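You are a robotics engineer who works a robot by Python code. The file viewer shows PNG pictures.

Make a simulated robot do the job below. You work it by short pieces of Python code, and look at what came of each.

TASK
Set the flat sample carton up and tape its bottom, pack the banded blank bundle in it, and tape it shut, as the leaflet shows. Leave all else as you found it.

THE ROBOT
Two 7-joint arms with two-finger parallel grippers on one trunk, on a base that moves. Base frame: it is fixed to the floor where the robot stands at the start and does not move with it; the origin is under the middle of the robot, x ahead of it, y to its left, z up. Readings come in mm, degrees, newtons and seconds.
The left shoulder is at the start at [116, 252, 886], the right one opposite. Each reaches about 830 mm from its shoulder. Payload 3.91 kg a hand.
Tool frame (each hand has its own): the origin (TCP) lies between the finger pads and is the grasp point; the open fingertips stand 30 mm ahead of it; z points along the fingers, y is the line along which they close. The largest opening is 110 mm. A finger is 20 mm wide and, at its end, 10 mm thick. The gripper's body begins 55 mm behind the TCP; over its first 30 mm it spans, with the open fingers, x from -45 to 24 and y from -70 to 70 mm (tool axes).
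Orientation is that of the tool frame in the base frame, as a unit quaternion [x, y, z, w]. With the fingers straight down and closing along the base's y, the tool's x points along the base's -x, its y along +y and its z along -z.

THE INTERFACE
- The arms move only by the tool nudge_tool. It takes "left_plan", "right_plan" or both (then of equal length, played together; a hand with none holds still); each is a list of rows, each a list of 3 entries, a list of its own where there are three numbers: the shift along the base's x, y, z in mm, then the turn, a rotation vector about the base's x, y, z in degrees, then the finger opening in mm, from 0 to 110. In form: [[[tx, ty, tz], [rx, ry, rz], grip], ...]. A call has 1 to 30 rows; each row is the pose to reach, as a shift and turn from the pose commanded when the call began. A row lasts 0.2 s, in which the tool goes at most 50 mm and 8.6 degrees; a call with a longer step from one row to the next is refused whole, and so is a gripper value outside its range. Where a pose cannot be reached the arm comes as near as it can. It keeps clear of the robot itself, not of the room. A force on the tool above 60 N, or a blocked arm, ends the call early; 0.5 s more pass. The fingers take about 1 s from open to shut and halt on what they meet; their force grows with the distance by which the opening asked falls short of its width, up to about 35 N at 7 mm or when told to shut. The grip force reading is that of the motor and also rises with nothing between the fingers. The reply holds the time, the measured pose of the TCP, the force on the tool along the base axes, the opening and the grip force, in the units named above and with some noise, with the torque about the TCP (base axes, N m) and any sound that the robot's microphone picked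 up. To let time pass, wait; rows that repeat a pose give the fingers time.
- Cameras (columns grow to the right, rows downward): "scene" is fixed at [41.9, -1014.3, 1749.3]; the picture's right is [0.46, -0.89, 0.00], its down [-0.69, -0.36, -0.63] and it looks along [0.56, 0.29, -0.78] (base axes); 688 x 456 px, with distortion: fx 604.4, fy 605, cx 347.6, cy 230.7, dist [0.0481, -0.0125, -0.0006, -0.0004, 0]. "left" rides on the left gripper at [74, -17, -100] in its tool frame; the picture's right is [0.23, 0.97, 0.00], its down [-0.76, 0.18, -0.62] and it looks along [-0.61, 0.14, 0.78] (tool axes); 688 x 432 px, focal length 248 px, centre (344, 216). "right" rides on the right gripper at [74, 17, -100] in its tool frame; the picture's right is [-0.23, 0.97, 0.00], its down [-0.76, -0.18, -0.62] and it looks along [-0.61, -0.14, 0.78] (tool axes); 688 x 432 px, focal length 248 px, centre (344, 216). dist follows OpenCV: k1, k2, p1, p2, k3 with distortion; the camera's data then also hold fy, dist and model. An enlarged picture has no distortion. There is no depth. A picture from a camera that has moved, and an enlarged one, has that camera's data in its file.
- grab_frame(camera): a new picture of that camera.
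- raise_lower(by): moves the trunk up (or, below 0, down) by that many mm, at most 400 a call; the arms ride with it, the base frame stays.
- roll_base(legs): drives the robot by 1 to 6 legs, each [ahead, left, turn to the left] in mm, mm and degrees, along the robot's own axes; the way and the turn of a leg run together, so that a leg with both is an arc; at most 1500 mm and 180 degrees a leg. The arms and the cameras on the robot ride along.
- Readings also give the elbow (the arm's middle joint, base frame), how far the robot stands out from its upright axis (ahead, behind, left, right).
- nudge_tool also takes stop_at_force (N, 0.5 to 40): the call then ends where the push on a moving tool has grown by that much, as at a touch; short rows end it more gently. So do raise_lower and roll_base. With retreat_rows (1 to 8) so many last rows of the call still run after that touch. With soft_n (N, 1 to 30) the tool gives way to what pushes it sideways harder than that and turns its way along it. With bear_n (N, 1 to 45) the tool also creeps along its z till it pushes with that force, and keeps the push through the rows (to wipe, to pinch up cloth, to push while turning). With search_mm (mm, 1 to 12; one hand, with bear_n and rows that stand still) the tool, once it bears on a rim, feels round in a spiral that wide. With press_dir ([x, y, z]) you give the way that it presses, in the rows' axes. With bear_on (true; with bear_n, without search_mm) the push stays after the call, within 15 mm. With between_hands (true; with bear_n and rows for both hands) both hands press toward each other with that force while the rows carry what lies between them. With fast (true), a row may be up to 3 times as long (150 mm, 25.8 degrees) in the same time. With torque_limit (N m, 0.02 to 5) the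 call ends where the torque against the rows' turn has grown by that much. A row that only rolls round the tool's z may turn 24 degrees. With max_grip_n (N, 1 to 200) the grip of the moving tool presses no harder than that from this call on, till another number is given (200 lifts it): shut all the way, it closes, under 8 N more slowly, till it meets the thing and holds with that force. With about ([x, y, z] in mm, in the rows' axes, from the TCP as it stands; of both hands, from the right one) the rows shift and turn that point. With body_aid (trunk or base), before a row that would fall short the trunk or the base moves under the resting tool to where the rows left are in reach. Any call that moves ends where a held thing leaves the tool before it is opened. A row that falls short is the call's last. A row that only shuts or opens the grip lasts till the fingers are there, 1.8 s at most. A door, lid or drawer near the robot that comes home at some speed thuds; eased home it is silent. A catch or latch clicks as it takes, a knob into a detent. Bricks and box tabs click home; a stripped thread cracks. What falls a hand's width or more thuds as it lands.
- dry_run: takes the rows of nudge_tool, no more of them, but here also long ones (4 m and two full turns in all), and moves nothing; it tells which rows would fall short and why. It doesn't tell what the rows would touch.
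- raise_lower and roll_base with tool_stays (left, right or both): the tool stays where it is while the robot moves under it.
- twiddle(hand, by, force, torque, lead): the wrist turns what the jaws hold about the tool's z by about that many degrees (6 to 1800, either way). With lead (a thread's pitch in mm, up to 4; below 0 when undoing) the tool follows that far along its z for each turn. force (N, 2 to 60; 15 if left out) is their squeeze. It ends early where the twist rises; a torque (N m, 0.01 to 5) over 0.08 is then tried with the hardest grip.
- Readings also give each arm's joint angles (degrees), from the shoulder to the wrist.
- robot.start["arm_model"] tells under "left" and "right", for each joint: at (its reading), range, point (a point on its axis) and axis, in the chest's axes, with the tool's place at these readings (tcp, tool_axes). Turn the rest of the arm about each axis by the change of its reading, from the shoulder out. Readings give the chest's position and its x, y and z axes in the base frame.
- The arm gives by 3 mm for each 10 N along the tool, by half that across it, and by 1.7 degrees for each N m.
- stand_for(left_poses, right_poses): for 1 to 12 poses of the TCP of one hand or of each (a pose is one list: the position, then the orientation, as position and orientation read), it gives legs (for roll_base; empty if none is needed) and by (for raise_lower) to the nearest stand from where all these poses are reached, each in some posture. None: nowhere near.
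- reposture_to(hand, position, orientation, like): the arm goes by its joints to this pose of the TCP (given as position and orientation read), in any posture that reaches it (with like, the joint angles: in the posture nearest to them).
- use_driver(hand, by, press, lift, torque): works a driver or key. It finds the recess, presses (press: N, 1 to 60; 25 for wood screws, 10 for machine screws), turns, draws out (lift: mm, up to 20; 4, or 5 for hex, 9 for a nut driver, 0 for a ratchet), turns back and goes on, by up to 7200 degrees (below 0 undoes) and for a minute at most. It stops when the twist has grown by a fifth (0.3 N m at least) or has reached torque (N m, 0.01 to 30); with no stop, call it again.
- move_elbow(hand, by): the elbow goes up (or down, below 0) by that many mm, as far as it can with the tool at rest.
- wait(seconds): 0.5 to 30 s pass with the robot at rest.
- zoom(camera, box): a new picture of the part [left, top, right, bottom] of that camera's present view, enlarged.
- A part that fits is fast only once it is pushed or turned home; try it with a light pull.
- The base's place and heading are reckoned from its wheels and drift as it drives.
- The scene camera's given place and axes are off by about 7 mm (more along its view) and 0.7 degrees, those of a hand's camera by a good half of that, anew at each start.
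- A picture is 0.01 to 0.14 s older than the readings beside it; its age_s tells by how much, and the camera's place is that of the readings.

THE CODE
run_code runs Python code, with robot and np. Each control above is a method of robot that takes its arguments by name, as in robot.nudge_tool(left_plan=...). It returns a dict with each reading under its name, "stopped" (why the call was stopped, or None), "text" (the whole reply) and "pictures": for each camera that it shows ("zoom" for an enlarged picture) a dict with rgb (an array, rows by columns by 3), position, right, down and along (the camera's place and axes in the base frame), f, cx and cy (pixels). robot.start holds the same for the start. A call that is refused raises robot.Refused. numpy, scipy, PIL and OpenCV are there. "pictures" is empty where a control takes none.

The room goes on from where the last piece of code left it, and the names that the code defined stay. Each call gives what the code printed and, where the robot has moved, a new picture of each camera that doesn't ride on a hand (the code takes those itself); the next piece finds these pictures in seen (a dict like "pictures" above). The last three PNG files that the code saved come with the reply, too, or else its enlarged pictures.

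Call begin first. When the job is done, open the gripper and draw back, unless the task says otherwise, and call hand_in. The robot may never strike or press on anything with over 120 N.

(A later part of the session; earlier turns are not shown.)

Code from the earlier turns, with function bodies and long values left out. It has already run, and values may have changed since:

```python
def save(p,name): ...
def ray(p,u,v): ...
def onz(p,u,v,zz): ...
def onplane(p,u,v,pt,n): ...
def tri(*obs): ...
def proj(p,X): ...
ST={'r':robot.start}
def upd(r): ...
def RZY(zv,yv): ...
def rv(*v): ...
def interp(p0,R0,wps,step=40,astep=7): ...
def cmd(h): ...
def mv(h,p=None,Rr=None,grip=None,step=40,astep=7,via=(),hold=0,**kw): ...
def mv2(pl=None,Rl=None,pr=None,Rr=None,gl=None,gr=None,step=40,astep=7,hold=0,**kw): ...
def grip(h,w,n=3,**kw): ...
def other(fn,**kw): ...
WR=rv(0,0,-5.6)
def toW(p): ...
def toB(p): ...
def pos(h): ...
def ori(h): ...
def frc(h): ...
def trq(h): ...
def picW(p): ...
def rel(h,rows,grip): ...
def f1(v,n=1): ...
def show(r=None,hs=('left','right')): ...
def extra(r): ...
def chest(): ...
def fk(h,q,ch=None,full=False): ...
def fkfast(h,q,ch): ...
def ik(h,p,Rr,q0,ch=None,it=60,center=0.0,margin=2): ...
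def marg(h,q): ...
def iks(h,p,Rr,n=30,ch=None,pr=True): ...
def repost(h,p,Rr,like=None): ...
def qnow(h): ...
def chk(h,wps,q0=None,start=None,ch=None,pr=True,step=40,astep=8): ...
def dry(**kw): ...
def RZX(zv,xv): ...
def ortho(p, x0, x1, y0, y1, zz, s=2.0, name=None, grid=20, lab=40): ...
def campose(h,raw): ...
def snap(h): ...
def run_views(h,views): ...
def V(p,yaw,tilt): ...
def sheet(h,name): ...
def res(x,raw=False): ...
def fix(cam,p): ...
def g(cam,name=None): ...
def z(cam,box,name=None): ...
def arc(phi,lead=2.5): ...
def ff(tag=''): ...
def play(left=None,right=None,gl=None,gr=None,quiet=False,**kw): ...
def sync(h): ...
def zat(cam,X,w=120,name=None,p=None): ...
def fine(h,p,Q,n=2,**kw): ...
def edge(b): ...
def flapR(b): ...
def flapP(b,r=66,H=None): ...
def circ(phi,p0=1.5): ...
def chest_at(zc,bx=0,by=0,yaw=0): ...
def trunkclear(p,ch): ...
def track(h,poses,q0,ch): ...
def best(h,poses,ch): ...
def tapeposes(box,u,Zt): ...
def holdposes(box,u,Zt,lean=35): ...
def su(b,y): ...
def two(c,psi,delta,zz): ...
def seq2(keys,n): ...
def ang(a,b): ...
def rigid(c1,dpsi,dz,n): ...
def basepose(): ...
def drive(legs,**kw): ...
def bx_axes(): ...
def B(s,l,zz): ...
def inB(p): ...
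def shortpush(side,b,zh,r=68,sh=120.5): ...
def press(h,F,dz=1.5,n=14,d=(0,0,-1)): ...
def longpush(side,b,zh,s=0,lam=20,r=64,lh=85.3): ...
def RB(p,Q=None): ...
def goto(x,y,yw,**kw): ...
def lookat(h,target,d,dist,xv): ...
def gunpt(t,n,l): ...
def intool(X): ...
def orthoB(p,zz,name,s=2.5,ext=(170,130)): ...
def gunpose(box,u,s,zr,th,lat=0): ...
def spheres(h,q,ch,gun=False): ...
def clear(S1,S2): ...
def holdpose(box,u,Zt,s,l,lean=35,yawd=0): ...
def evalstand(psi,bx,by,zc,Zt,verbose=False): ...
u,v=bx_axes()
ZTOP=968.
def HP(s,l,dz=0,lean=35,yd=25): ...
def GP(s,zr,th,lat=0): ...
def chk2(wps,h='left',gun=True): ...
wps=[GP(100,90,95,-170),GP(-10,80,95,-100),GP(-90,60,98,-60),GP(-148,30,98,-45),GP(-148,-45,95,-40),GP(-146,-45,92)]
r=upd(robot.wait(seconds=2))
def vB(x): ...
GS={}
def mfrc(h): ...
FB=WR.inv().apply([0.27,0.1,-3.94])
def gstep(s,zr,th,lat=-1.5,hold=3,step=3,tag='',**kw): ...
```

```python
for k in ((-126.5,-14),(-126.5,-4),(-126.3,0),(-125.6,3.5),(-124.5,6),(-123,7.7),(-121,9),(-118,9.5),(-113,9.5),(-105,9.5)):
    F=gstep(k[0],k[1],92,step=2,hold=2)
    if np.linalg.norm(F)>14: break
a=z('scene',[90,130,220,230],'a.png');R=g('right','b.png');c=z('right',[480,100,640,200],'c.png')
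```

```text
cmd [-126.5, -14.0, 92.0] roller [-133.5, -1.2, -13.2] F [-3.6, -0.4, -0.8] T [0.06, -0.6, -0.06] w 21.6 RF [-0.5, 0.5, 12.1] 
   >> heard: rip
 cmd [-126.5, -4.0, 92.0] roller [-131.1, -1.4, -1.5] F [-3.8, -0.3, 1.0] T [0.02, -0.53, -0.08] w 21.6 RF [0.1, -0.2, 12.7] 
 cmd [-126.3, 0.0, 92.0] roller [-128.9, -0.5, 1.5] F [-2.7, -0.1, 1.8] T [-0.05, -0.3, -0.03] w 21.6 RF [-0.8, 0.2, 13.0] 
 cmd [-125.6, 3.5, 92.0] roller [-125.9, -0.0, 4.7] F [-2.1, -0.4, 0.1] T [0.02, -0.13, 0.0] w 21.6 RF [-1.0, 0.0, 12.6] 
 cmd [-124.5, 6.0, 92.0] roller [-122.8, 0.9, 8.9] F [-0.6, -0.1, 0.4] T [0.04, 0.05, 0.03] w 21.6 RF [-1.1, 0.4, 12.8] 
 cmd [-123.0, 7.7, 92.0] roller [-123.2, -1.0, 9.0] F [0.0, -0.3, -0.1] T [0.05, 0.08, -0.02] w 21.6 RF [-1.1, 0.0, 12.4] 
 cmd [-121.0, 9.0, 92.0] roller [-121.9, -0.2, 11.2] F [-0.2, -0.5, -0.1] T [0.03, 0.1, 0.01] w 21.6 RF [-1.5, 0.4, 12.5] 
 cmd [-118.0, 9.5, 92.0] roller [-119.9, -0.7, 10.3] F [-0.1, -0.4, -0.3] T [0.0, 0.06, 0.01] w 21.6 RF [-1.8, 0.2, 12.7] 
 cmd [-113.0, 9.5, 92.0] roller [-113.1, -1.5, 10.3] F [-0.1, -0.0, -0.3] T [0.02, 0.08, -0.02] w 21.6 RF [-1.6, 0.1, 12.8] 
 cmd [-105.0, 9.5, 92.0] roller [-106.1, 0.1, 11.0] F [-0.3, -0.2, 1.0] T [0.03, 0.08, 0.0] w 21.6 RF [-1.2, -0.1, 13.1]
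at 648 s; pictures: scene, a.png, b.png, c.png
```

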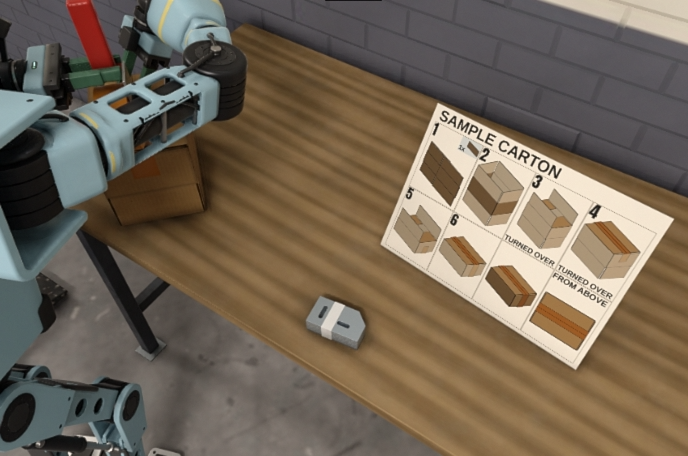

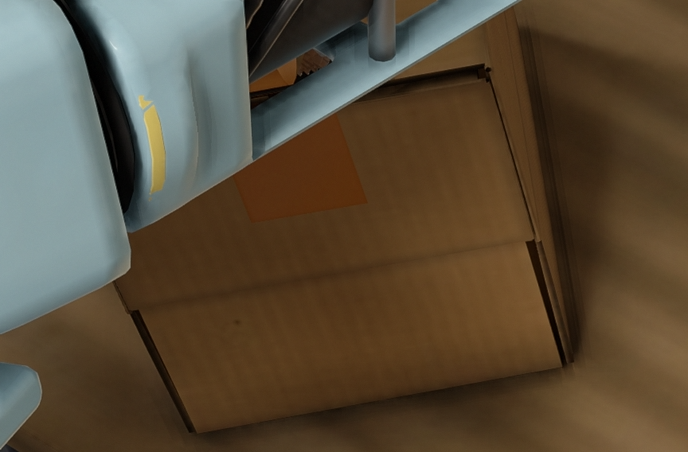

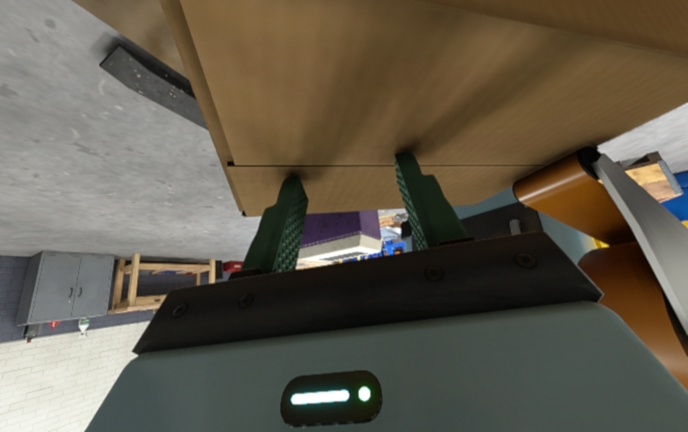

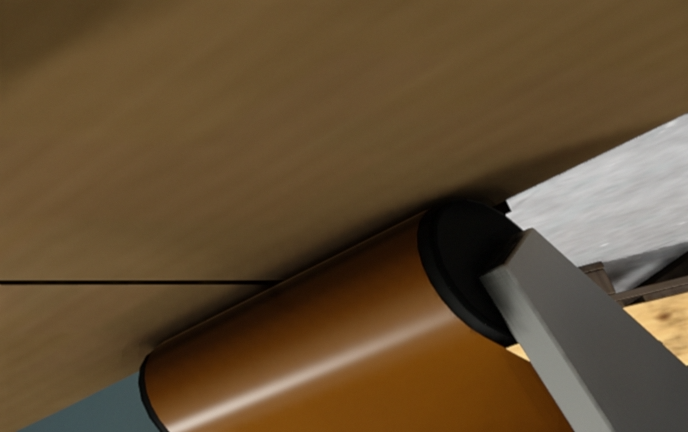

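```python
zr=9.5
for i in range(8):
    zr-=1;F=gstep(-105,zr,92,step=1,hold=3)
    if F[2]>5.5: break
def roll(s_list,th_list,Ft=6.,k=0.25):
    global zr
    for s_,th in zip(s_list,th_list):
        F=gstep(s_,zr,th,step=2.5,hold=2)
        zr+=float(np.clip((F[2]-Ft)*k,-1.2,1.5))
        if np.linalg.norm(F)>16: print('high force');break
roll([-97,-88,-78,-68,-58,-48],[92,93,94,95,96,97])
a=z('scene',[70,80,230,230],'a.png');R=g('right','b.png');c=z('right',[440,100,660,238],'c.png')
```

```text
cmd [-105.0, 8.5, 92.0] roller [-106.1, 0.2, 10.9] F [-0.7, 0.2, 4.9] T [0.01, 0.11, 0.02] w 21.6 RF [-0.9, -0.1, 12.5] 
   >> heard: rip
 cmd [-105.0, 7.5, 92.0] roller [-106.3, -0.8, 12.3] F [-1.0, -0.0, 8.3] T [0.02, 0.14, 0.02] w 21.6 RF [-0.4, -0.1, 13.0] 
 cmd [-97.0, 7.5, 92.0] roller [-97.9, -0.0, 11.3] F [-0.9, -0.1, 8.1] T [0.02, 0.16, 0.01] w 21.6 RF [-0.9, 0.3, 12.6] 
 cmd [-88.0, 8.0, 93.0] roller [-86.8, -0.4, 11.0] F [-0.7, 0.1, 6.1] T [0.12, 0.16, 0.0] w 21.6 RF [-0.5, -0.3, 12.0] 
   >> heard: rip
 cmd [-78.0, 8.0, 94.0] roller [-78.1, -0.1, 11.0] F [-1.2, 0.3, 9.0] T [-0.0, 0.09, -0.04] w 21.6 RF [-0.0, 0.1, 11.9] 
 cmd [-68.0, 8.8, 95.0] roller [-69.1, -1.2, 10.8] F [-0.4, 0.1, 3.7] T [0.05, 0.11, -0.05] w 21.6 RF [-1.0, 0.0, 12.5] 
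   >> heard: rip
 cmd [-58.0, 8.2, 96.0] roller [-58.2, -0.6, 10.3] F [-0.3, 0.2, 3.6] T [0.02, 0.13, -0.01] w 21.6 RF [-1.3, 0.2, 12.4] 
 cmd [-48.0, 7.6, 97.0] roller [-49.4, -1.3, 9.3] F [-0.8, -0.0, 6.8] T [-0.02, 0.05, -0.01] w 21.6 RF [-0.8, 0.1, 12.5] 
   >> heard: rip
at 660 s; pictures: scene, a.png, b.png, c.png
```

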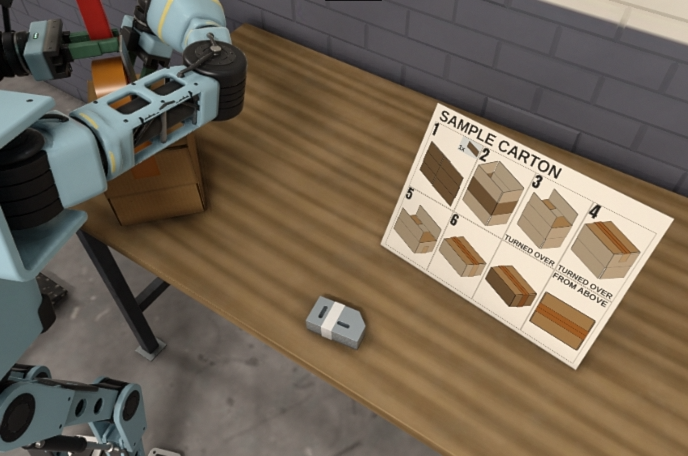

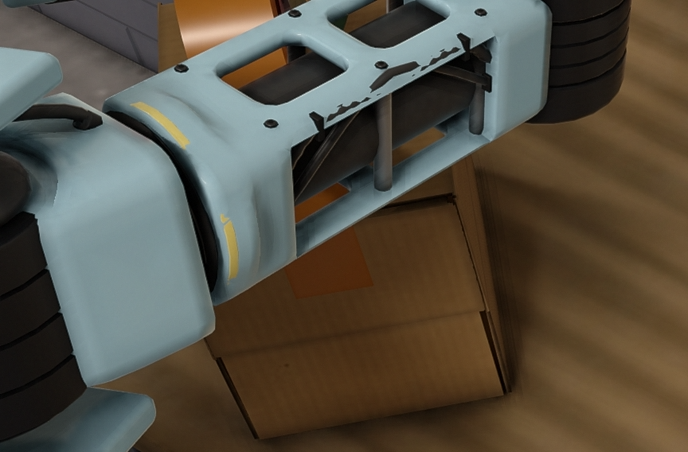

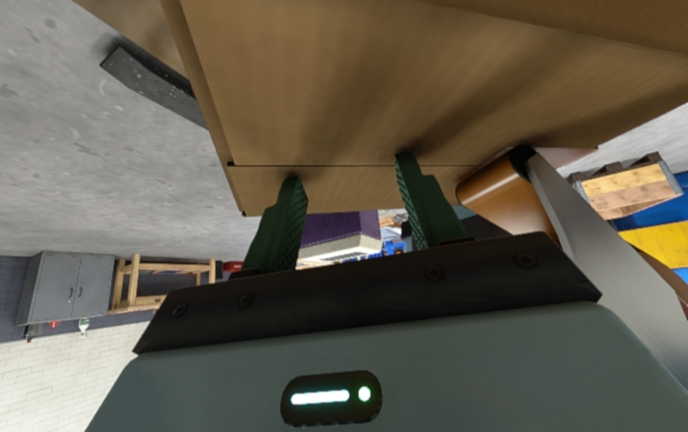

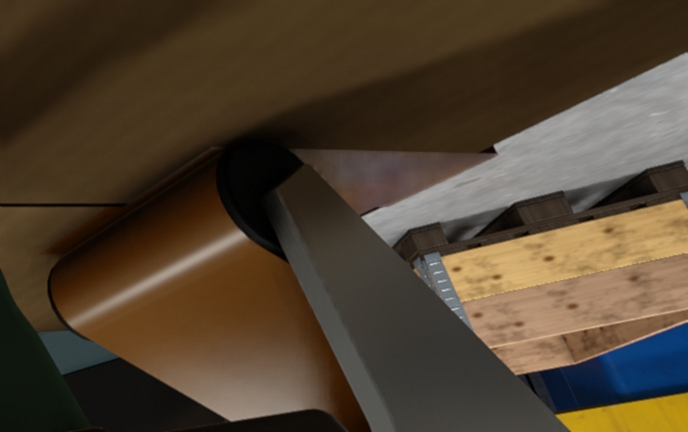

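```python
for i in range(3):
    if F[2]>9: break
    zr-=0.8;F=gstep(-48,zr,97,step=1)
wps=[HP(58,3,22),HP(75,68,22),HP(75,68,0)]
chk2(wps,'right')
mv('right',*wps[0],step=3,quiet=True,hold=2);ff();R=g('right','a.png')
mv('right',*wps[1],step=10,grip=30,quiet=True,hold=1);sync('right')
mv('right',*HP(75,68,3),step=3,quiet=True,hold=1);press('right',11)
print(inB(pos('right')),inB(HP(75,68,0)[0]))
F=gstep(-48,zr,97)
R=g('right','b.png')
wps=[GP(-10,10,105),GP(40,10,122),GP(90,10,142),GP(121,10,152),GP(133,0,156),GP(133,-65,156),GP(133,-65,125)]
chk2(wps);
```

```text
cmd [-48.0, 7.0, 97.0] roller [-49.3, -0.9, 9.2] F [-1.4, -0.2, 8.7] T [0.06, 0.02, -0.02] w 21.6 RF [-0.3, 0.3, 12.2] 
 cmd [-48.0, 6.2, 97.0] roller [-48.9, -1.1, 9.2] F [-1.3, -0.7, 11.0] T [0.13, 0.12, -0.02] w 21.6 RF [-0.3, 0.8, 12.4] 
   [665.0, 163.0, 1020.0] [94.0, 28.0, -78.0, 69.0, 113.0, -98.0, -97.0] err 0.0 marg 17 clear 41
   [724.0, 132.0, 1020.0] [97.0, 25.0, -79.0, 52.0, 112.0, -104.0, -110.0] err 0.0 marg 11 clear 56
   [724.0, 132.0, 998.0] [95.0, 25.0, -80.0, 51.0, 111.0, -102.0, -112.0] err 0.0 marg 13 clear 54
 L [567.2, 83.7, 1161.1] [-1.0, -1.4, 7.1] R [663.2, 162.5, 1020.9] [0.2, -0.1, 0.8] 
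press L [566.7, 83.6, 1163.0] [-0.3, -0.4, 6.1] R [723.6, 132.7, 998.2] [-1.4, -2.9, 13.0] 
[ 79.5  75.7 998.2] [ 79.1  76.7 997.9]
 cmd [-48.0, 6.2, 97.0] roller [-48.1, -0.8, 11.2] F [-0.8, -0.4, 11.0] T [0.06, 0.15, 0.01] w 21.6 RF [-3.5, 1.3, 12.5] 
   [613.0, 131.0, 1162.0] [91.0, 19.0, -86.0, 112.0, -5.0, -29.0, -84.0] err 0.0 marg 27 clear 54
   [683.0, 207.0, 1150.0] [90.0, 23.0, -83.0, 97.0, 4.0, -9.0, -76.0] err 0.0 marg 34 clear 32
   [754.0, 284.0, 1117.0] [92.0, 21.0, -87.0, 74.0, 14.0, 12.0, -64.0] err 0.0 marg 44 clear -1
   [790.0, 323.0, 1094.0] [94.0, 16.0, -92.0, 56.0, 17.0, 25.0, -54.0] err 0.0 marg 39 clear 1
   [804.0, 337.0, 1074.0] [93.0, 12.0, -93.0, 46.0, 17.0, 32.0, -50.0] err 0.0 marg 35 clear 18
   [804.0, 337.0, 1009.0] [86.0, 6.0, -91.0, 32.0, 15.0, 40.0, -53.0] err 0.0 marg 29 clear 26
   [752.0, 281.0, 1072.0] [85.0, 19.0, -83.0, 71.0, 6.0, 14.0, -80.0] err 0.0 marg 33 clear 8
at 672 s; pictures: scene, a.png, b.png
```

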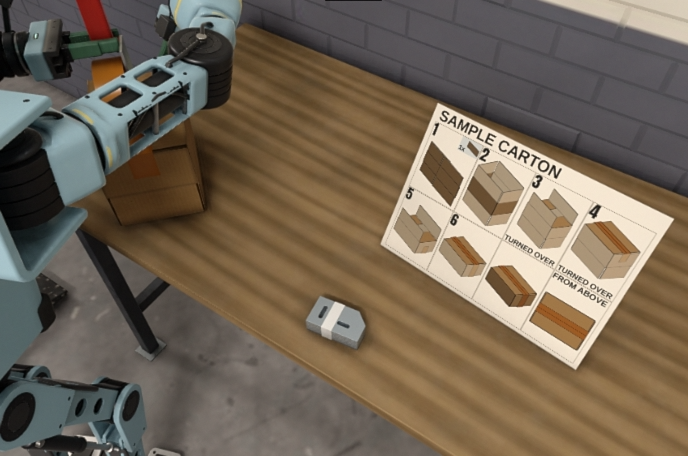

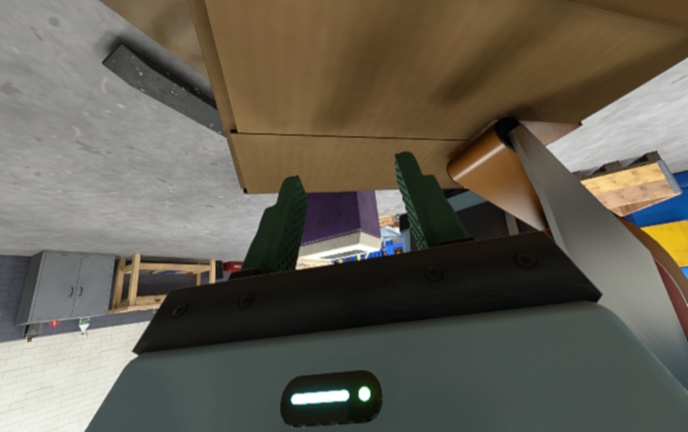

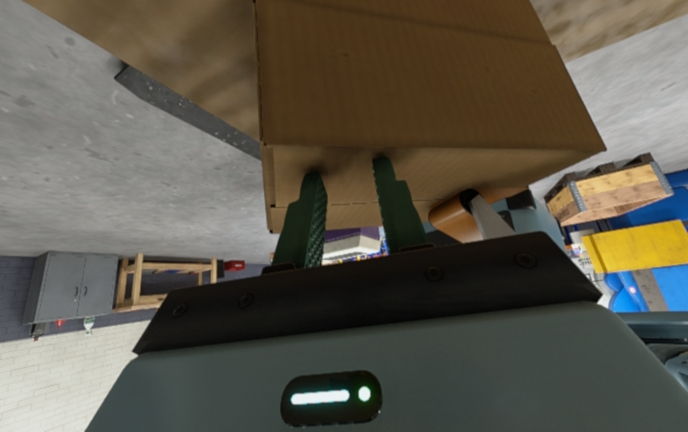

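```python
def comp(th):
    t_=np.radians(th);lv=181*(-np.cos(t_))-35*np.sin(t_);return 0.3+(lv/1000)**2*29.7
def roll(s_list,th_list,Ft=7.):
    global zr
    thp=GS['k'][2]
    for s_,th in zip(s_list,th_list):
        zr-=Ft*(comp(th)-comp(thp));thp=th
        F=gstep(s_,zr,th,step=2.5,hold=2)
        zr+=float(np.clip((F[2]-Ft)*comp(th)*0.6,-1.5,1.5))
        if np.linalg.norm(F)>16: print('high force');break
zr+=0.8
ss=np.arange(-38,63,10);roll(ss,97+(ss+48)*53/166)
R=g('right','b.png')
```

```text
cmd [-38.0, 7.1, 100.2] roller [-40.3, -0.5, 9.7] F [-1.2, -0.1, 8.7] T [0.01, -0.06, 0.05] w 21.6 RF [-3.3, 0.5, 11.8] 
 cmd [-28.0, 7.4, 103.4] roller [-29.4, -0.9, 10.6] F [-1.1, -0.7, 8.0] T [0.06, -0.1, -0.03] w 21.6 RF [-3.4, 0.2, 12.0] 
   >> heard: rip
 cmd [-18.0, 7.5, 106.6] roller [-20.5, -1.3, 9.7] F [-0.6, -0.1, 5.6] T [-0.01, -0.12, 0.0] w 21.6 RF [-3.8, 0.2, 11.9] 
 cmd [-8.0, 7.1, 109.8] roller [-8.8, -2.3, 9.0] F [-0.8, -0.3, 7.4] T [0.04, -0.12, -0.03] w 21.6 RF [-3.4, 1.0, 11.7] 
   >> heard: rip
 cmd [2.0, 7.1, 113.0] roller [-0.3, -1.0, 10.0] F [-1.1, -0.2, 8.0] T [0.09, -0.3, 0.0] w 21.6 RF [-3.0, 0.6, 11.6] 
 cmd [12.0, 7.1, 116.2] roller [9.3, -2.4, 8.9] F [-1.4, -0.0, 7.1] T [0.01, -0.3, -0.02] w 21.6 RF [-2.8, 0.7, 11.6] 
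   >> heard: rip
 cmd [22.0, 6.9, 119.3] roller [20.9, -1.6, 11.2] F [-0.4, -0.4, 2.9] T [0.01, -0.04, 0.0] w 21.6 RF [-3.9, 0.4, 11.8] 
 cmd [32.0, 5.6, 122.5] roller [29.4, 0.7, 10.0] F [-0.8, -0.1, 6.8] T [-0.02, -0.49, 0.0] w 21.6 RF [-2.6, 0.4, 12.0] 
   >> heard: rip
 cmd [42.0, 5.3, 125.7] roller [37.5, 0.6, 9.6] F [-0.4, 0.1, 6.6] T [0.04, -0.43, -0.03] w 21.6 RF [-2.8, 0.4, 12.1] 
 cmd [52.0, 4.9, 128.9] roller [49.1, 0.7, 9.9] F [-0.7, -0.2, 6.8] T [0.03, -0.61, -0.04] w 21.6 RF [-3.1, 0.4, 11.6] 
   >> heard: rip
 cmd [62.0, 4.4, 132.1] roller [58.5, -1.4, 10.0] F [-0.9, 0.1, 7.2] T [0.02, -0.55, -0.04] w 21.6 RF [-2.6, 0.4, 11.2]
at 697 s; pictures: scene, b.png
```

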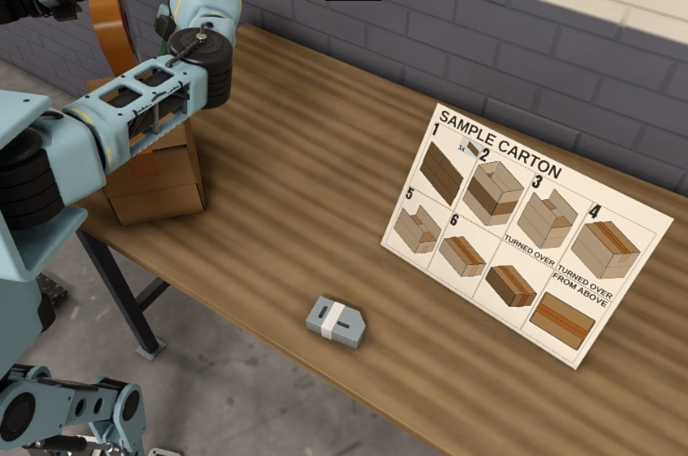

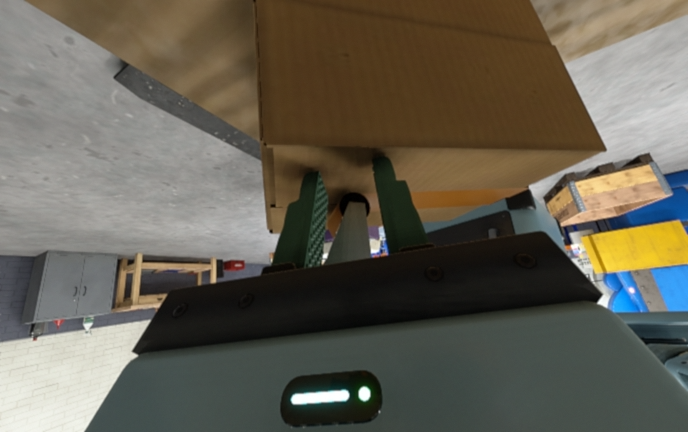

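```python
ss=np.array([72,82,92,102,110,117]);roll(ss,[137,142,147,151,155,158],Ft=6)
R=g('right','b.png');c=z('right',[200,100,400,226],'c.png')
```

```text
cmd [72.0, 4.0, 137.0] roller [66.9, 1.7, 8.6] F [-0.8, -0.2, 7.5] T [0.05, -0.66, -0.05] w 21.6 RF [-2.8, 0.2, 11.2] 
   >> heard: rip
 cmd [82.0, 4.1, 142.0] roller [78.5, -0.7, 9.0] F [-0.8, -0.5, 6.4] T [0.03, -0.67, -0.03] w 21.6 RF [-3.1, 0.6, 11.2] 
 cmd [92.0, 3.7, 147.0] roller [89.3, -3.0, 9.0] F [-1.2, -0.0, 4.9] T [-0.0, -0.5, 0.0] w 21.6 RF [-2.4, 0.7, 12.2] 
   >> heard: rip
 cmd [102.0, 2.8, 151.0] roller [99.4, -1.5, 9.0] F [0.1, 0.2, 6.7] T [-0.05, -0.68, 0.07] w 21.6 RF [-2.9, 0.8, 11.5] 
 cmd [110.0, 2.7, 155.0] roller [106.4, -2.0, 7.9] F [-1.1, 0.2, 6.5] T [-0.0, -0.83, -0.04] w 21.6 RF [-2.5, -0.1, 11.7] 
   >> heard: rip
 cmd [117.0, 2.7, 158.0] roller [114.7, -1.1, 7.7] F [-0.5, -0.4, 5.7] T [0.02, -0.76, -0.07] w 21.6 RF [-2.5, 0.4, 11.4]
at 710 s; pictures: scene, b.png, c.png
```

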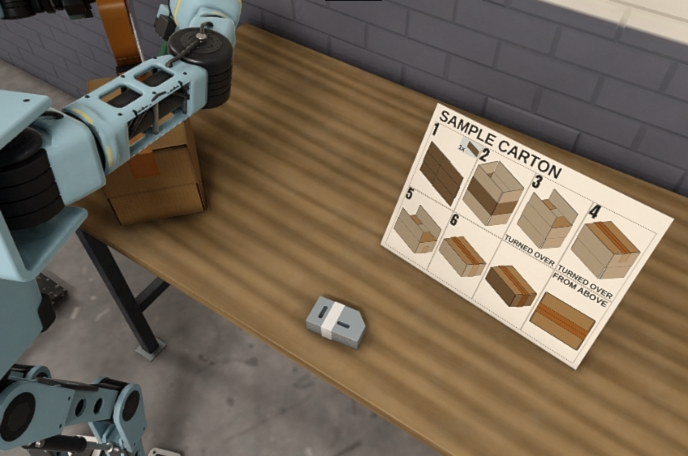

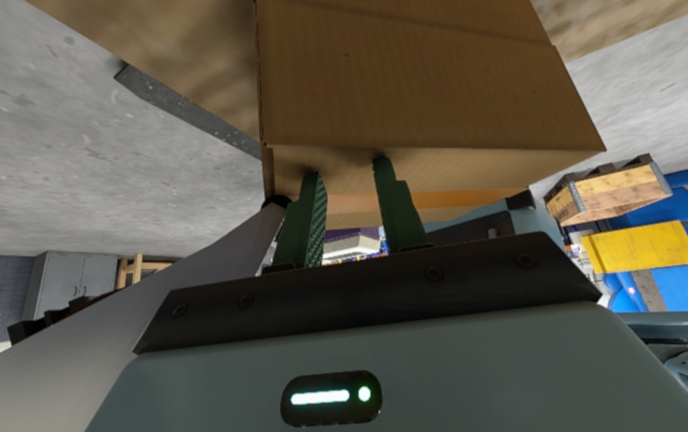

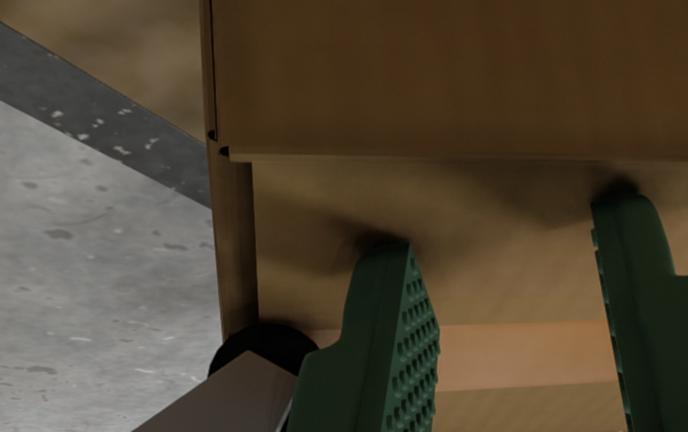

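```python
cc=np.array([121.,-8.]);rho=10.7
for gam in (90,75,60,45,30,15,0):
    p_=cc+rho*np.array([np.cos(np.radians(gam)),np.sin(np.radians(gam))])
    F=gstep(p_[0],p_[1],158,step=1.5,hold=2,tag=gam)
    rho+=float(np.clip((np.hypot(F[0],F[2])-5)*0.35,-1.5,2))
    if np.linalg.norm(F)>14: break
sw=cc[0]+rho
def down(zs,ths,Ft=5.):
    global sw
    for z_,th in zip(zs,ths):
        F=gstep(sw,z_,th,step=2,hold=2)
        sw+=float(np.clip((F[0]-Ft)*0.35,-1.5,2))
        if np.linalg.norm(F)>14: print('high force');break
down([-13,-19,-26,-34],[158]*4)
R=g('right','b.png');c=z('right',[180,80,380,240],'c.png')
```

```text
90 cmd [121.0, 2.7, 158.0] roller [119.0, -1.6, 7.6] F [-0.6, -0.1, 5.9] T [0.03, -0.74, 0.07] w 21.6 RF [-2.4, 0.3, 11.5] 
75 cmd [123.9, 2.7, 158.0] roller [122.5, -1.3, 8.3] F [0.1, 0.2, 5.9] T [0.04, -0.59, 0.02] w 21.6 RF [-3.0, 0.7, 12.1] 
60 cmd [126.7, 1.8, 158.0] roller [124.1, -1.7, 8.0] F [1.7, 0.7, 6.6] T [0.07, -0.62, 0.0] w 21.6 RF [-2.9, 0.3, 11.9] 
45 cmd [129.5, 0.5, 158.0] roller [131.5, -2.4, 1.8] F [3.1, -0.4, 4.1] T [0.07, -0.09, -0.07] w 21.6 RF [-3.7, -0.2, 12.2] 
30 cmd [131.4, -2.0, 158.0] roller [131.0, -3.6, 0.9] F [2.8, -0.6, 5.1] T [0.12, -0.27, -0.03] w 21.6 RF [-3.5, 0.3, 11.9] 
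15 cmd [132.9, -4.8, 158.0] roller [136.5, -2.1, -7.8] F [2.9, -0.3, 0.1] T [0.02, 0.52, 0.0] w 21.6 RF [-4.2, 0.2, 12.2] 
   >> heard: rip
0 cmd [132.6, -8.0, 158.0] roller [136.2, -3.5, -10.6] F [2.3, 0.1, 0.4] T [0.03, 0.49, -0.01] w 21.6 RF [-4.4, -0.2, 12.1] 
 cmd [131.7, -13.0, 158.0] roller [135.9, -2.9, -13.8] F [6.7, 0.9, 3.7] T [-0.02, 0.31, 0.04] w 21.6 RF [-5.0, -0.1, 13.0] 
 cmd [132.3, -19.0, 158.0] roller [136.1, -2.2, -13.6] F [8.8, 0.1, 8.3] T [0.21, -0.3, -0.13] w 21.6 RF [-4.1, 0.1, 13.5] 
 cmd [133.6, -26.0, 158.0] roller [136.9, -1.6, -16.0] F [12.2, 0.3, 13.5] T [0.18, -0.81, -0.11] w 21.6 RF [-5.1, 0.4, 13.4] 
high force
at 721 s; pictures: scene, b.png, c.png
```

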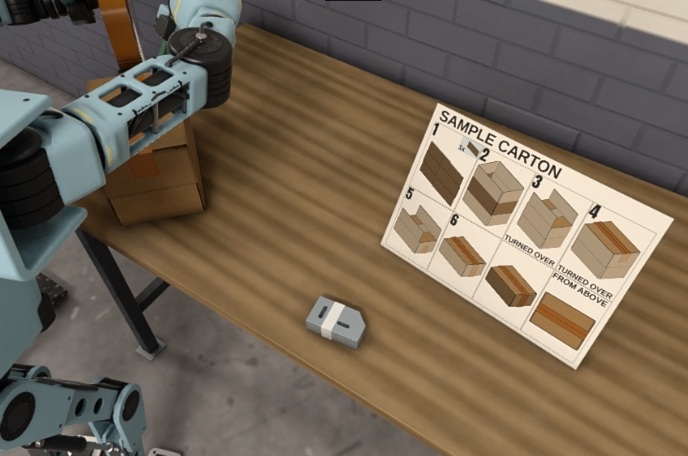

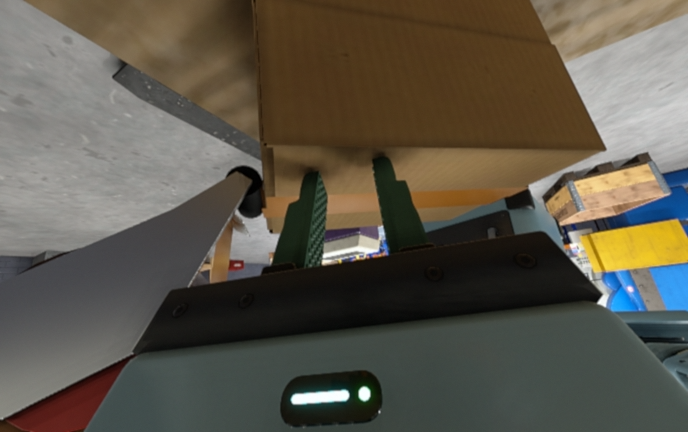

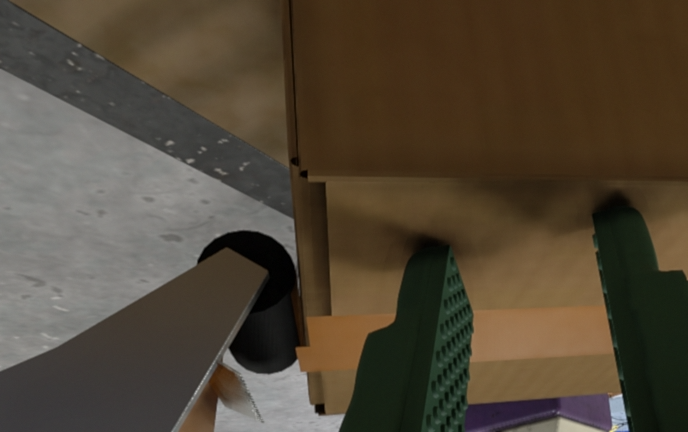

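```python
gstep(134,-20,158,step=2);gstep(136,-15,158,step=2);gstep(140,-14,158,step=2)
c=z('right',[200,130,320,250],'a.png')
for z_ in (-18,-23,-28):
    F=gstep(141,z_,158,step=2)
    if np.linalg.norm(F)>8: break
c=z('right',[180,100,320,250],'c.png')
```

```text
cmd [134.0, -20.0, 158.0] roller [135.2, -1.9, -22.1] F [2.3, 0.3, -0.8] T [-0.0, 0.62, -0.06] w 21.6 RF [-4.0, -0.3, 11.7] 
   >> heard: rip
 cmd [136.0, -15.0, 158.0] roller [135.6, -2.0, -13.5] F [-0.5, -0.1, -0.2] T [-0.0, 0.3, 0.01] w 21.6 RF [-3.0, 0.0, 11.9] 
 cmd [140.0, -14.0, 158.0] roller [140.3, -1.1, -13.2] F [-0.4, -0.1, 0.1] T [0.02, 0.27, -0.01] w 21.6 RF [-3.5, 0.3, 12.3] 
 cmd [141.0, -18.0, 158.0] roller [141.5, -1.7, -17.6] F [-0.5, 0.0, 0.0] T [0.04, 0.24, -0.01] w 21.6 RF [-3.3, -0.4, 12.6] 
 cmd [141.0, -23.0, 158.0] roller [141.8, 0.7, -22.0] F [-0.7, -0.3, -0.1] T [0.03, 0.27, -0.03] w 21.6 RF [-2.9, 0.2, 11.9] 
 cmd [141.0, -28.0, 158.0] roller [140.7, -1.3, -28.2] F [-0.5, 0.2, -0.2] T [0.09, 0.29, -0.03] w 21.6 RF [-3.3, 0.5, 12.2]
at 729 s; pictures: scene, a.png, c.png
```

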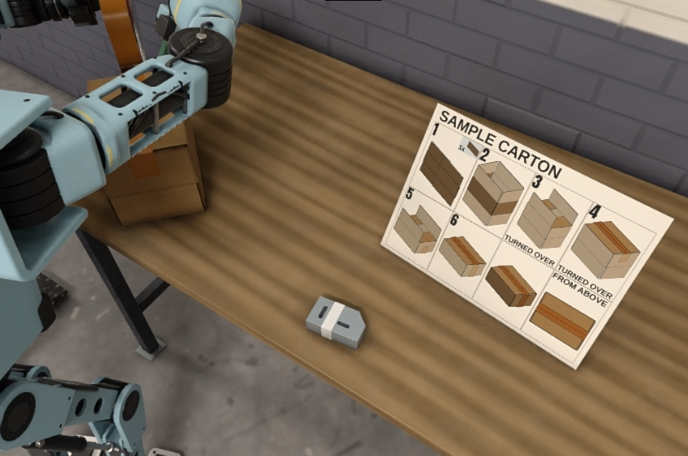

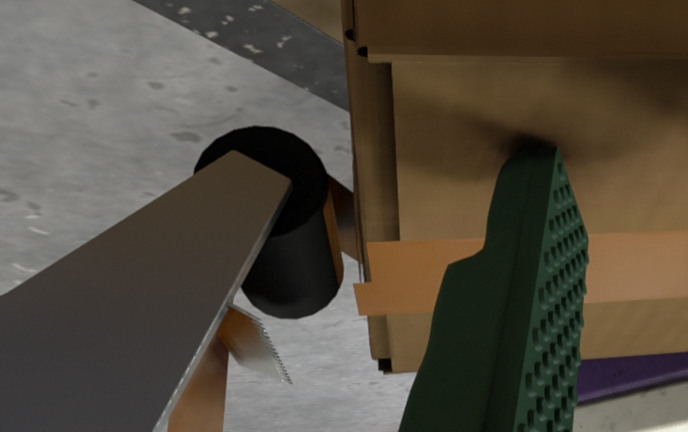

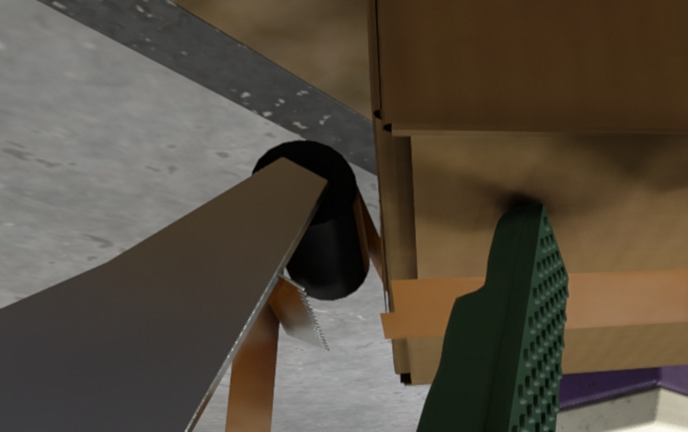

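```python
sw=141
for i in range(8):
    sw-=2 if i<3 else 1.2;F=gstep(sw,-28,158,step=1.5)
    if F[0]>3.5: break
def down(zs,ths,Ft=4.):
    global sw
    for z_,th in zip(zs,ths):
        F=gstep(sw,z_,th,step=2,hold=2)
        sw+=float(np.clip((F[0]-Ft)*0.35,-1.5,2))
        if np.linalg.norm(F)>9: print('high force');break
down([-32,-37,-43,-50],[158]*4)
c=z('right',[180,70,320,220],'c.png')
```

```text
cmd [139.0, -28.0, 158.0] roller [138.5, -1.7, -27.3] F [-0.3, -0.4, -0.6] T [-0.01, 0.26, 0.01] w 21.6 RF [-3.0, 0.2, 12.2] 
 cmd [137.0, -28.0, 158.0] roller [136.7, -3.0, -28.5] F [-0.2, -0.1, -0.2] T [0.01, 0.24, 0.0] w 21.6 RF [-3.1, 0.1, 12.4] 
 cmd [135.0, -28.0, 158.0] roller [136.0, -3.0, -28.6] F [-0.5, 0.0, -0.4] T [0.02, 0.27, -0.02] w 21.6 RF [-3.1, 0.6, 12.3] 
 cmd [133.8, -28.0, 158.0] roller [136.0, -2.8, -29.0] F [2.8, 0.1, 0.5] T [-0.01, 0.34, -0.01] w 21.6 RF [-3.7, 0.1, 12.9] 
 cmd [132.6, -28.0, 158.0] roller [136.2, -3.3, -29.7] F [3.3, 0.4, 0.6] T [-0.01, 0.42, -0.04] w 21.6 RF [-3.4, 0.4, 13.0] 
 cmd [131.4, -28.0, 158.0] roller [134.5, -2.7, -29.6] F [6.0, 0.2, 1.7] T [0.05, 0.61, -0.1] w 21.6 RF [-4.6, 0.2, 13.1] 
 cmd [131.4, -32.0, 158.0] roller [135.2, -3.5, -34.7] F [6.0, -0.0, 1.5] T [0.04, 0.57, -0.14] w 21.6 RF [-4.3, -0.1, 13.0] 
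 cmd [132.1, -37.0, 158.0] roller [135.3, -1.9, -35.3] F [4.6, -0.5, 0.8] T [0.07, 0.52, -0.16] w 21.6 RF [-4.1, 0.1, 12.6] 
 cmd [132.3, -43.0, 158.0] roller [134.2, -1.9, -41.3] F [4.1, -0.6, 0.4] T [0.06, 0.49, -0.13] w 21.6 RF [-4.0, 0.1, 12.8] 
   >> heard: rip
 cmd [132.3, -50.0, 158.0] roller [134.5, -2.2, -48.2] F [3.7, 0.1, 0.8] T [0.03, 0.46, -0.07] w 21.6 RF [-3.8, 0.2, 12.4]
at 740 s; pictures: scene, c.png
```

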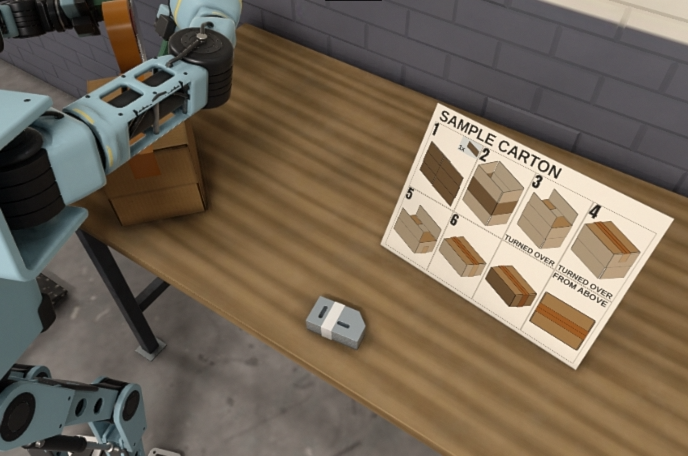

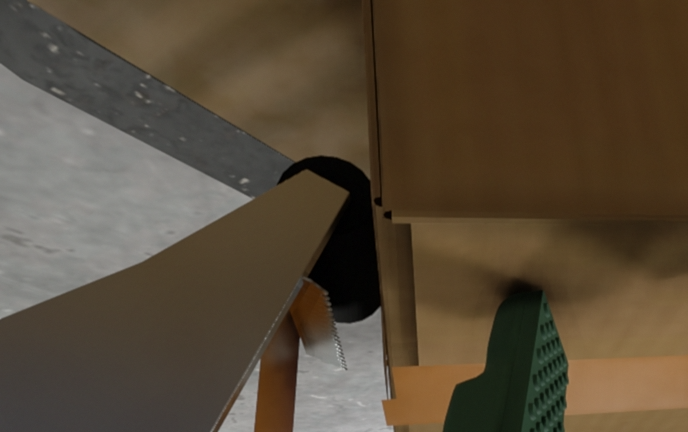

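```python
gstep(138,-51,158,step=2,hold=1);gstep(138,-75,158,step=3,hold=1)
for th in (148,140,135,131,128,125,122):
    F=gstep(138,-75,th,step=4,hold=2)
    if np.linalg.norm(F)>5 or 'heard' in ST['r']['text'] and th<137: break
print('blade',inB(gunpt(-25.9,11.5,0))-[0,0,ZTOP])
R=g('right','b.png');c=z('right',[170,40,340,220],'c.png')
```

```text
cmd [138.0, -51.0, 158.0] roller [136.3, -1.6, -49.4] F [0.5, 0.4, -0.3] T [0.02, 0.27, 0.01] w 21.6 RF [-2.6, -0.3, 12.4] 
 cmd [138.0, -75.0, 158.0] roller [137.9, -0.2, -72.1] F [-0.3, 0.0, 0.1] T [0.01, 0.29, -0.01] w 21.6 RF [-3.8, 0.1, 12.2] 
 cmd [138.0, -75.0, 148.0] roller [140.0, -3.3, -73.4] F [-0.5, -0.4, -0.3] T [0.03, 0.25, 0.01] w 21.6 RF [-2.9, 0.3, 11.9] 
 cmd [138.0, -75.0, 140.0] roller [138.9, -2.4, -73.1] F [-0.1, -0.1, -0.4] T [0.07, 0.22, 0.02] w 21.6 RF [-2.5, -0.1, 12.3] 
 cmd [138.0, -75.0, 135.0] roller [138.6, -1.1, -73.0] F [-0.2, -0.2, -0.3] T [0.06, 0.24, 0.02] w 21.6 RF [-2.5, -0.2, 11.8] 
 cmd [138.0, -75.0, 131.0] roller [140.1, -3.0, -72.9] F [3.7, -0.4, 1.5] T [0.02, 0.45, -0.04] w 21.6 RF [-3.5, 0.1, 13.1] 
 cmd [138.0, -75.0, 128.0] roller [143.9, -2.7, -73.3] F [6.8, 0.6, 4.1] T [0.02, 0.52, -0.06] w 21.6 RF [-4.3, -0.5, 13.4] 
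blade [130.4  -2.8 -48.4]
at 751 s; pictures: scene, b.png, c.png
```

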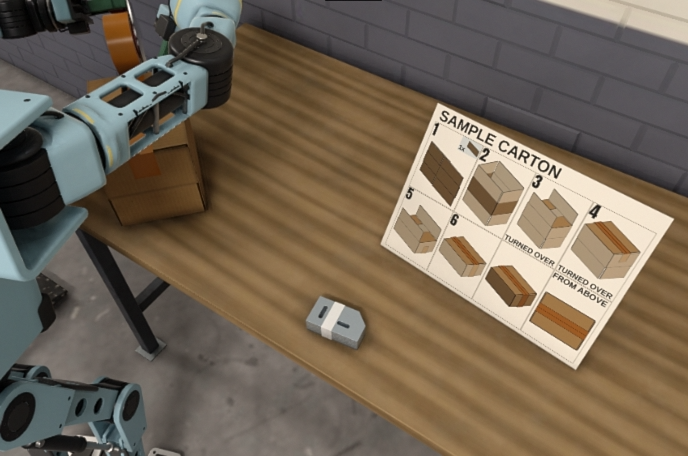

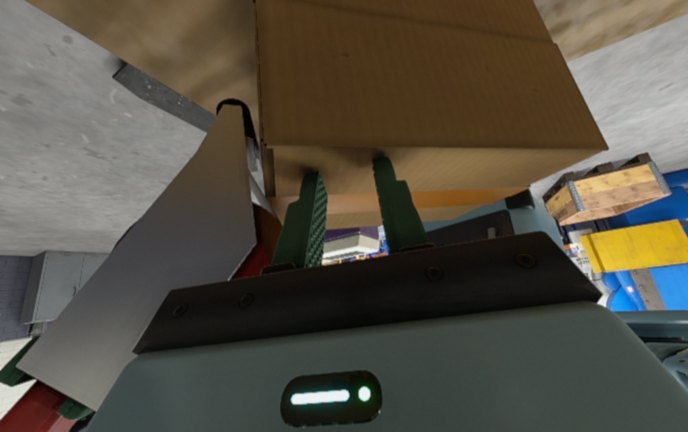

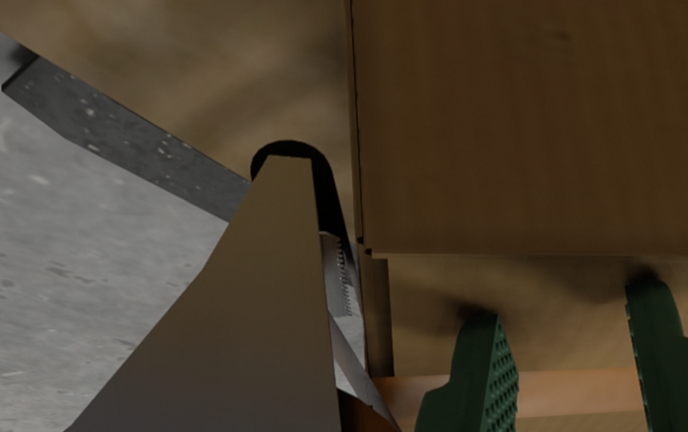

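```python
gstep(139,-75,136,step=4,hold=1);gstep(138,-61,136,step=3,hold=1);gstep(135,-60,136,step=2,hold=2)
for th in (133,131,129,127,125):
    F=gstep(135,-60,th,step=3,hold=3)
    if np.linalg.norm(F)>6 or 'heard' in ST['r']['text']: break
print('blade',inB(gunpt(-25.9,11.5,0))-[0,0,ZTOP])
R=g('right','b.png');c=z('right',[190,80,320,220],'c.png')
```

```text
cmd [139.0, -75.0, 136.0] roller [139.4, -0.7, -72.0] F [0.2, 0.3, -0.7] T [0.01, 0.26, -0.02] w 21.6 RF [-1.7, 0.1, 11.6] 
 cmd [138.0, -61.0, 136.0] roller [139.2, -1.0, -58.4] F [0.2, 0.1, -0.4] T [0.02, 0.2, -0.01] w 21.6 RF [-2.9, 0.6, 12.4] 
 cmd [135.0, -60.0, 136.0] roller [136.5, -0.4, -59.5] F [1.4, 0.2, 0.2] T [-0.01, 0.48, 0.0] w 21.6 RF [-3.1, 0.3, 12.4] 
 cmd [135.0, -60.0, 133.0] roller [137.5, -2.1, -60.6] F [1.9, -0.4, -0.6] T [0.07, 0.5, -0.05] w 21.6 RF [-3.1, -0.1, 12.6] 
 cmd [135.0, -60.0, 131.0] roller [138.5, -1.7, -58.5] F [2.1, -0.3, 0.6] T [-0.01, 0.45, 0.0] w 21.6 RF [-3.2, 0.4, 12.7] 
   >> heard: snap
blade [126.3  -1.7 -32.9]
at 758 s; pictures: scene, b.png, c.png
```

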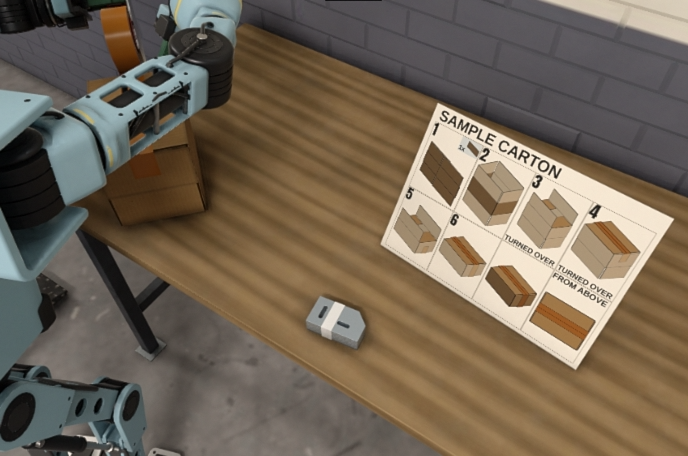

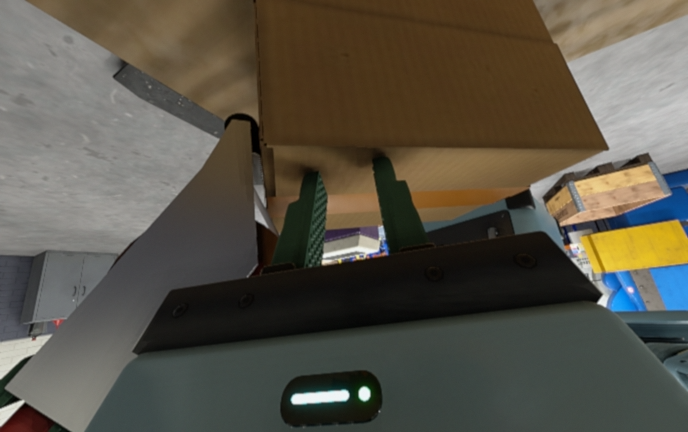

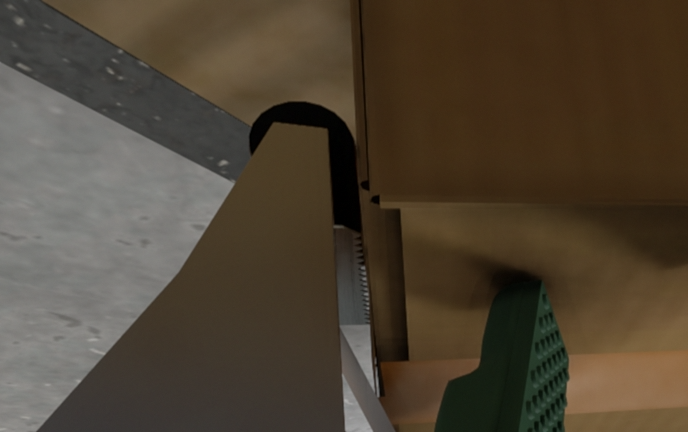

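```python
gstep(142,-60,133,step=2,hold=1);gstep(160,-58,135,step=4,hold=1)
c=z('right',[130,60,330,230],'c.png')
gstep(175,60,125,step=12,hold=1)
R=g('right','b.png')
```

```text
cmd [142.0, -60.0, 133.0] roller [142.2, -2.7, -58.9] F [0.5, -0.2, 0.0] T [0.02, 0.28, -0.01] w 21.6 RF [-2.6, 0.7, 11.7] 
 cmd [160.0, -58.0, 135.0] roller [161.9, -0.1, -56.4] F [-0.3, -0.0, -0.8] T [0.02, 0.26, -0.04] w 21.6 RF [-3.9, 0.7, 12.5] 
 cmd [175.0, 60.0, 125.0] roller [174.8, -1.7, 62.6] F [-0.8, -0.1, -0.6] T [0.03, 0.22, -0.01] w 21.6 RF [-3.4, 0.3, 12.7]
at 764 s; pictures: scene, c.png, b.png
```

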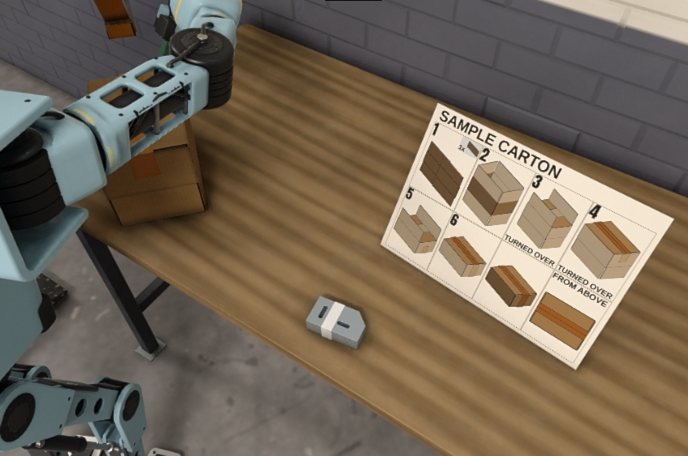

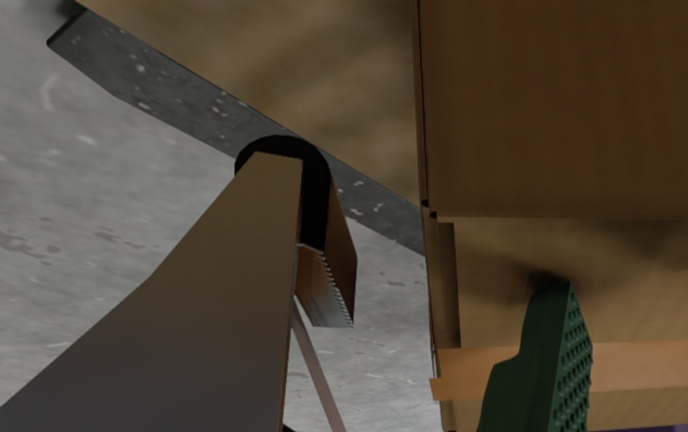

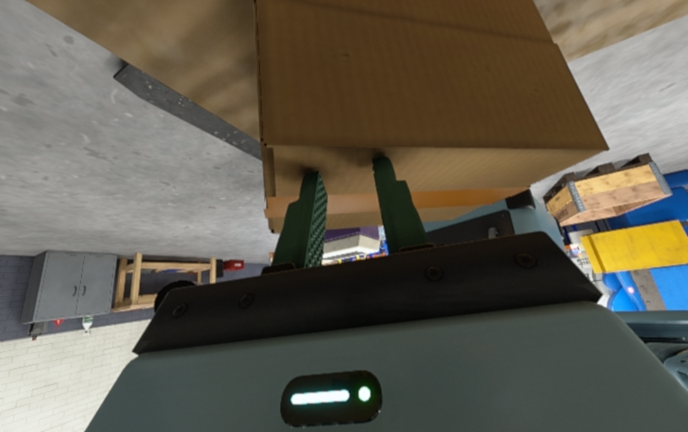

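```python
wps=[GP(150,70,140,-120),GP(90,50,170,-200)]
chk2(wps)
mv('left',*wps[1],via=wps[:1],step=20,quiet=True)
mv('right',cmd('right')[0]+[0,0,30],step=4,quiet=True)
mv('right',B(0,20,1150),RZX([0,0,-1],v),grip=110,hold=2,quiet=True);Ra=g('right')
orthoB(Ra,966,'b.png');
L=g('left','a.png');c=zat('left',B(121,0,925),130,'c.png')
```

```text
[704.0, 406.0, 1181.0] [104.0, 39.0, -94.0, 84.0, 14.0, 20.0, -56.0] err 0.0 marg 47 clear 52
   [642.0, 457.0, 1084.0] [93.0, 49.0, -95.0, 89.0, 22.0, 28.0, -43.0] err 0.0 marg 52 clear 148
at 771 s; pictures: scene, b.png, a.png, c.png
```

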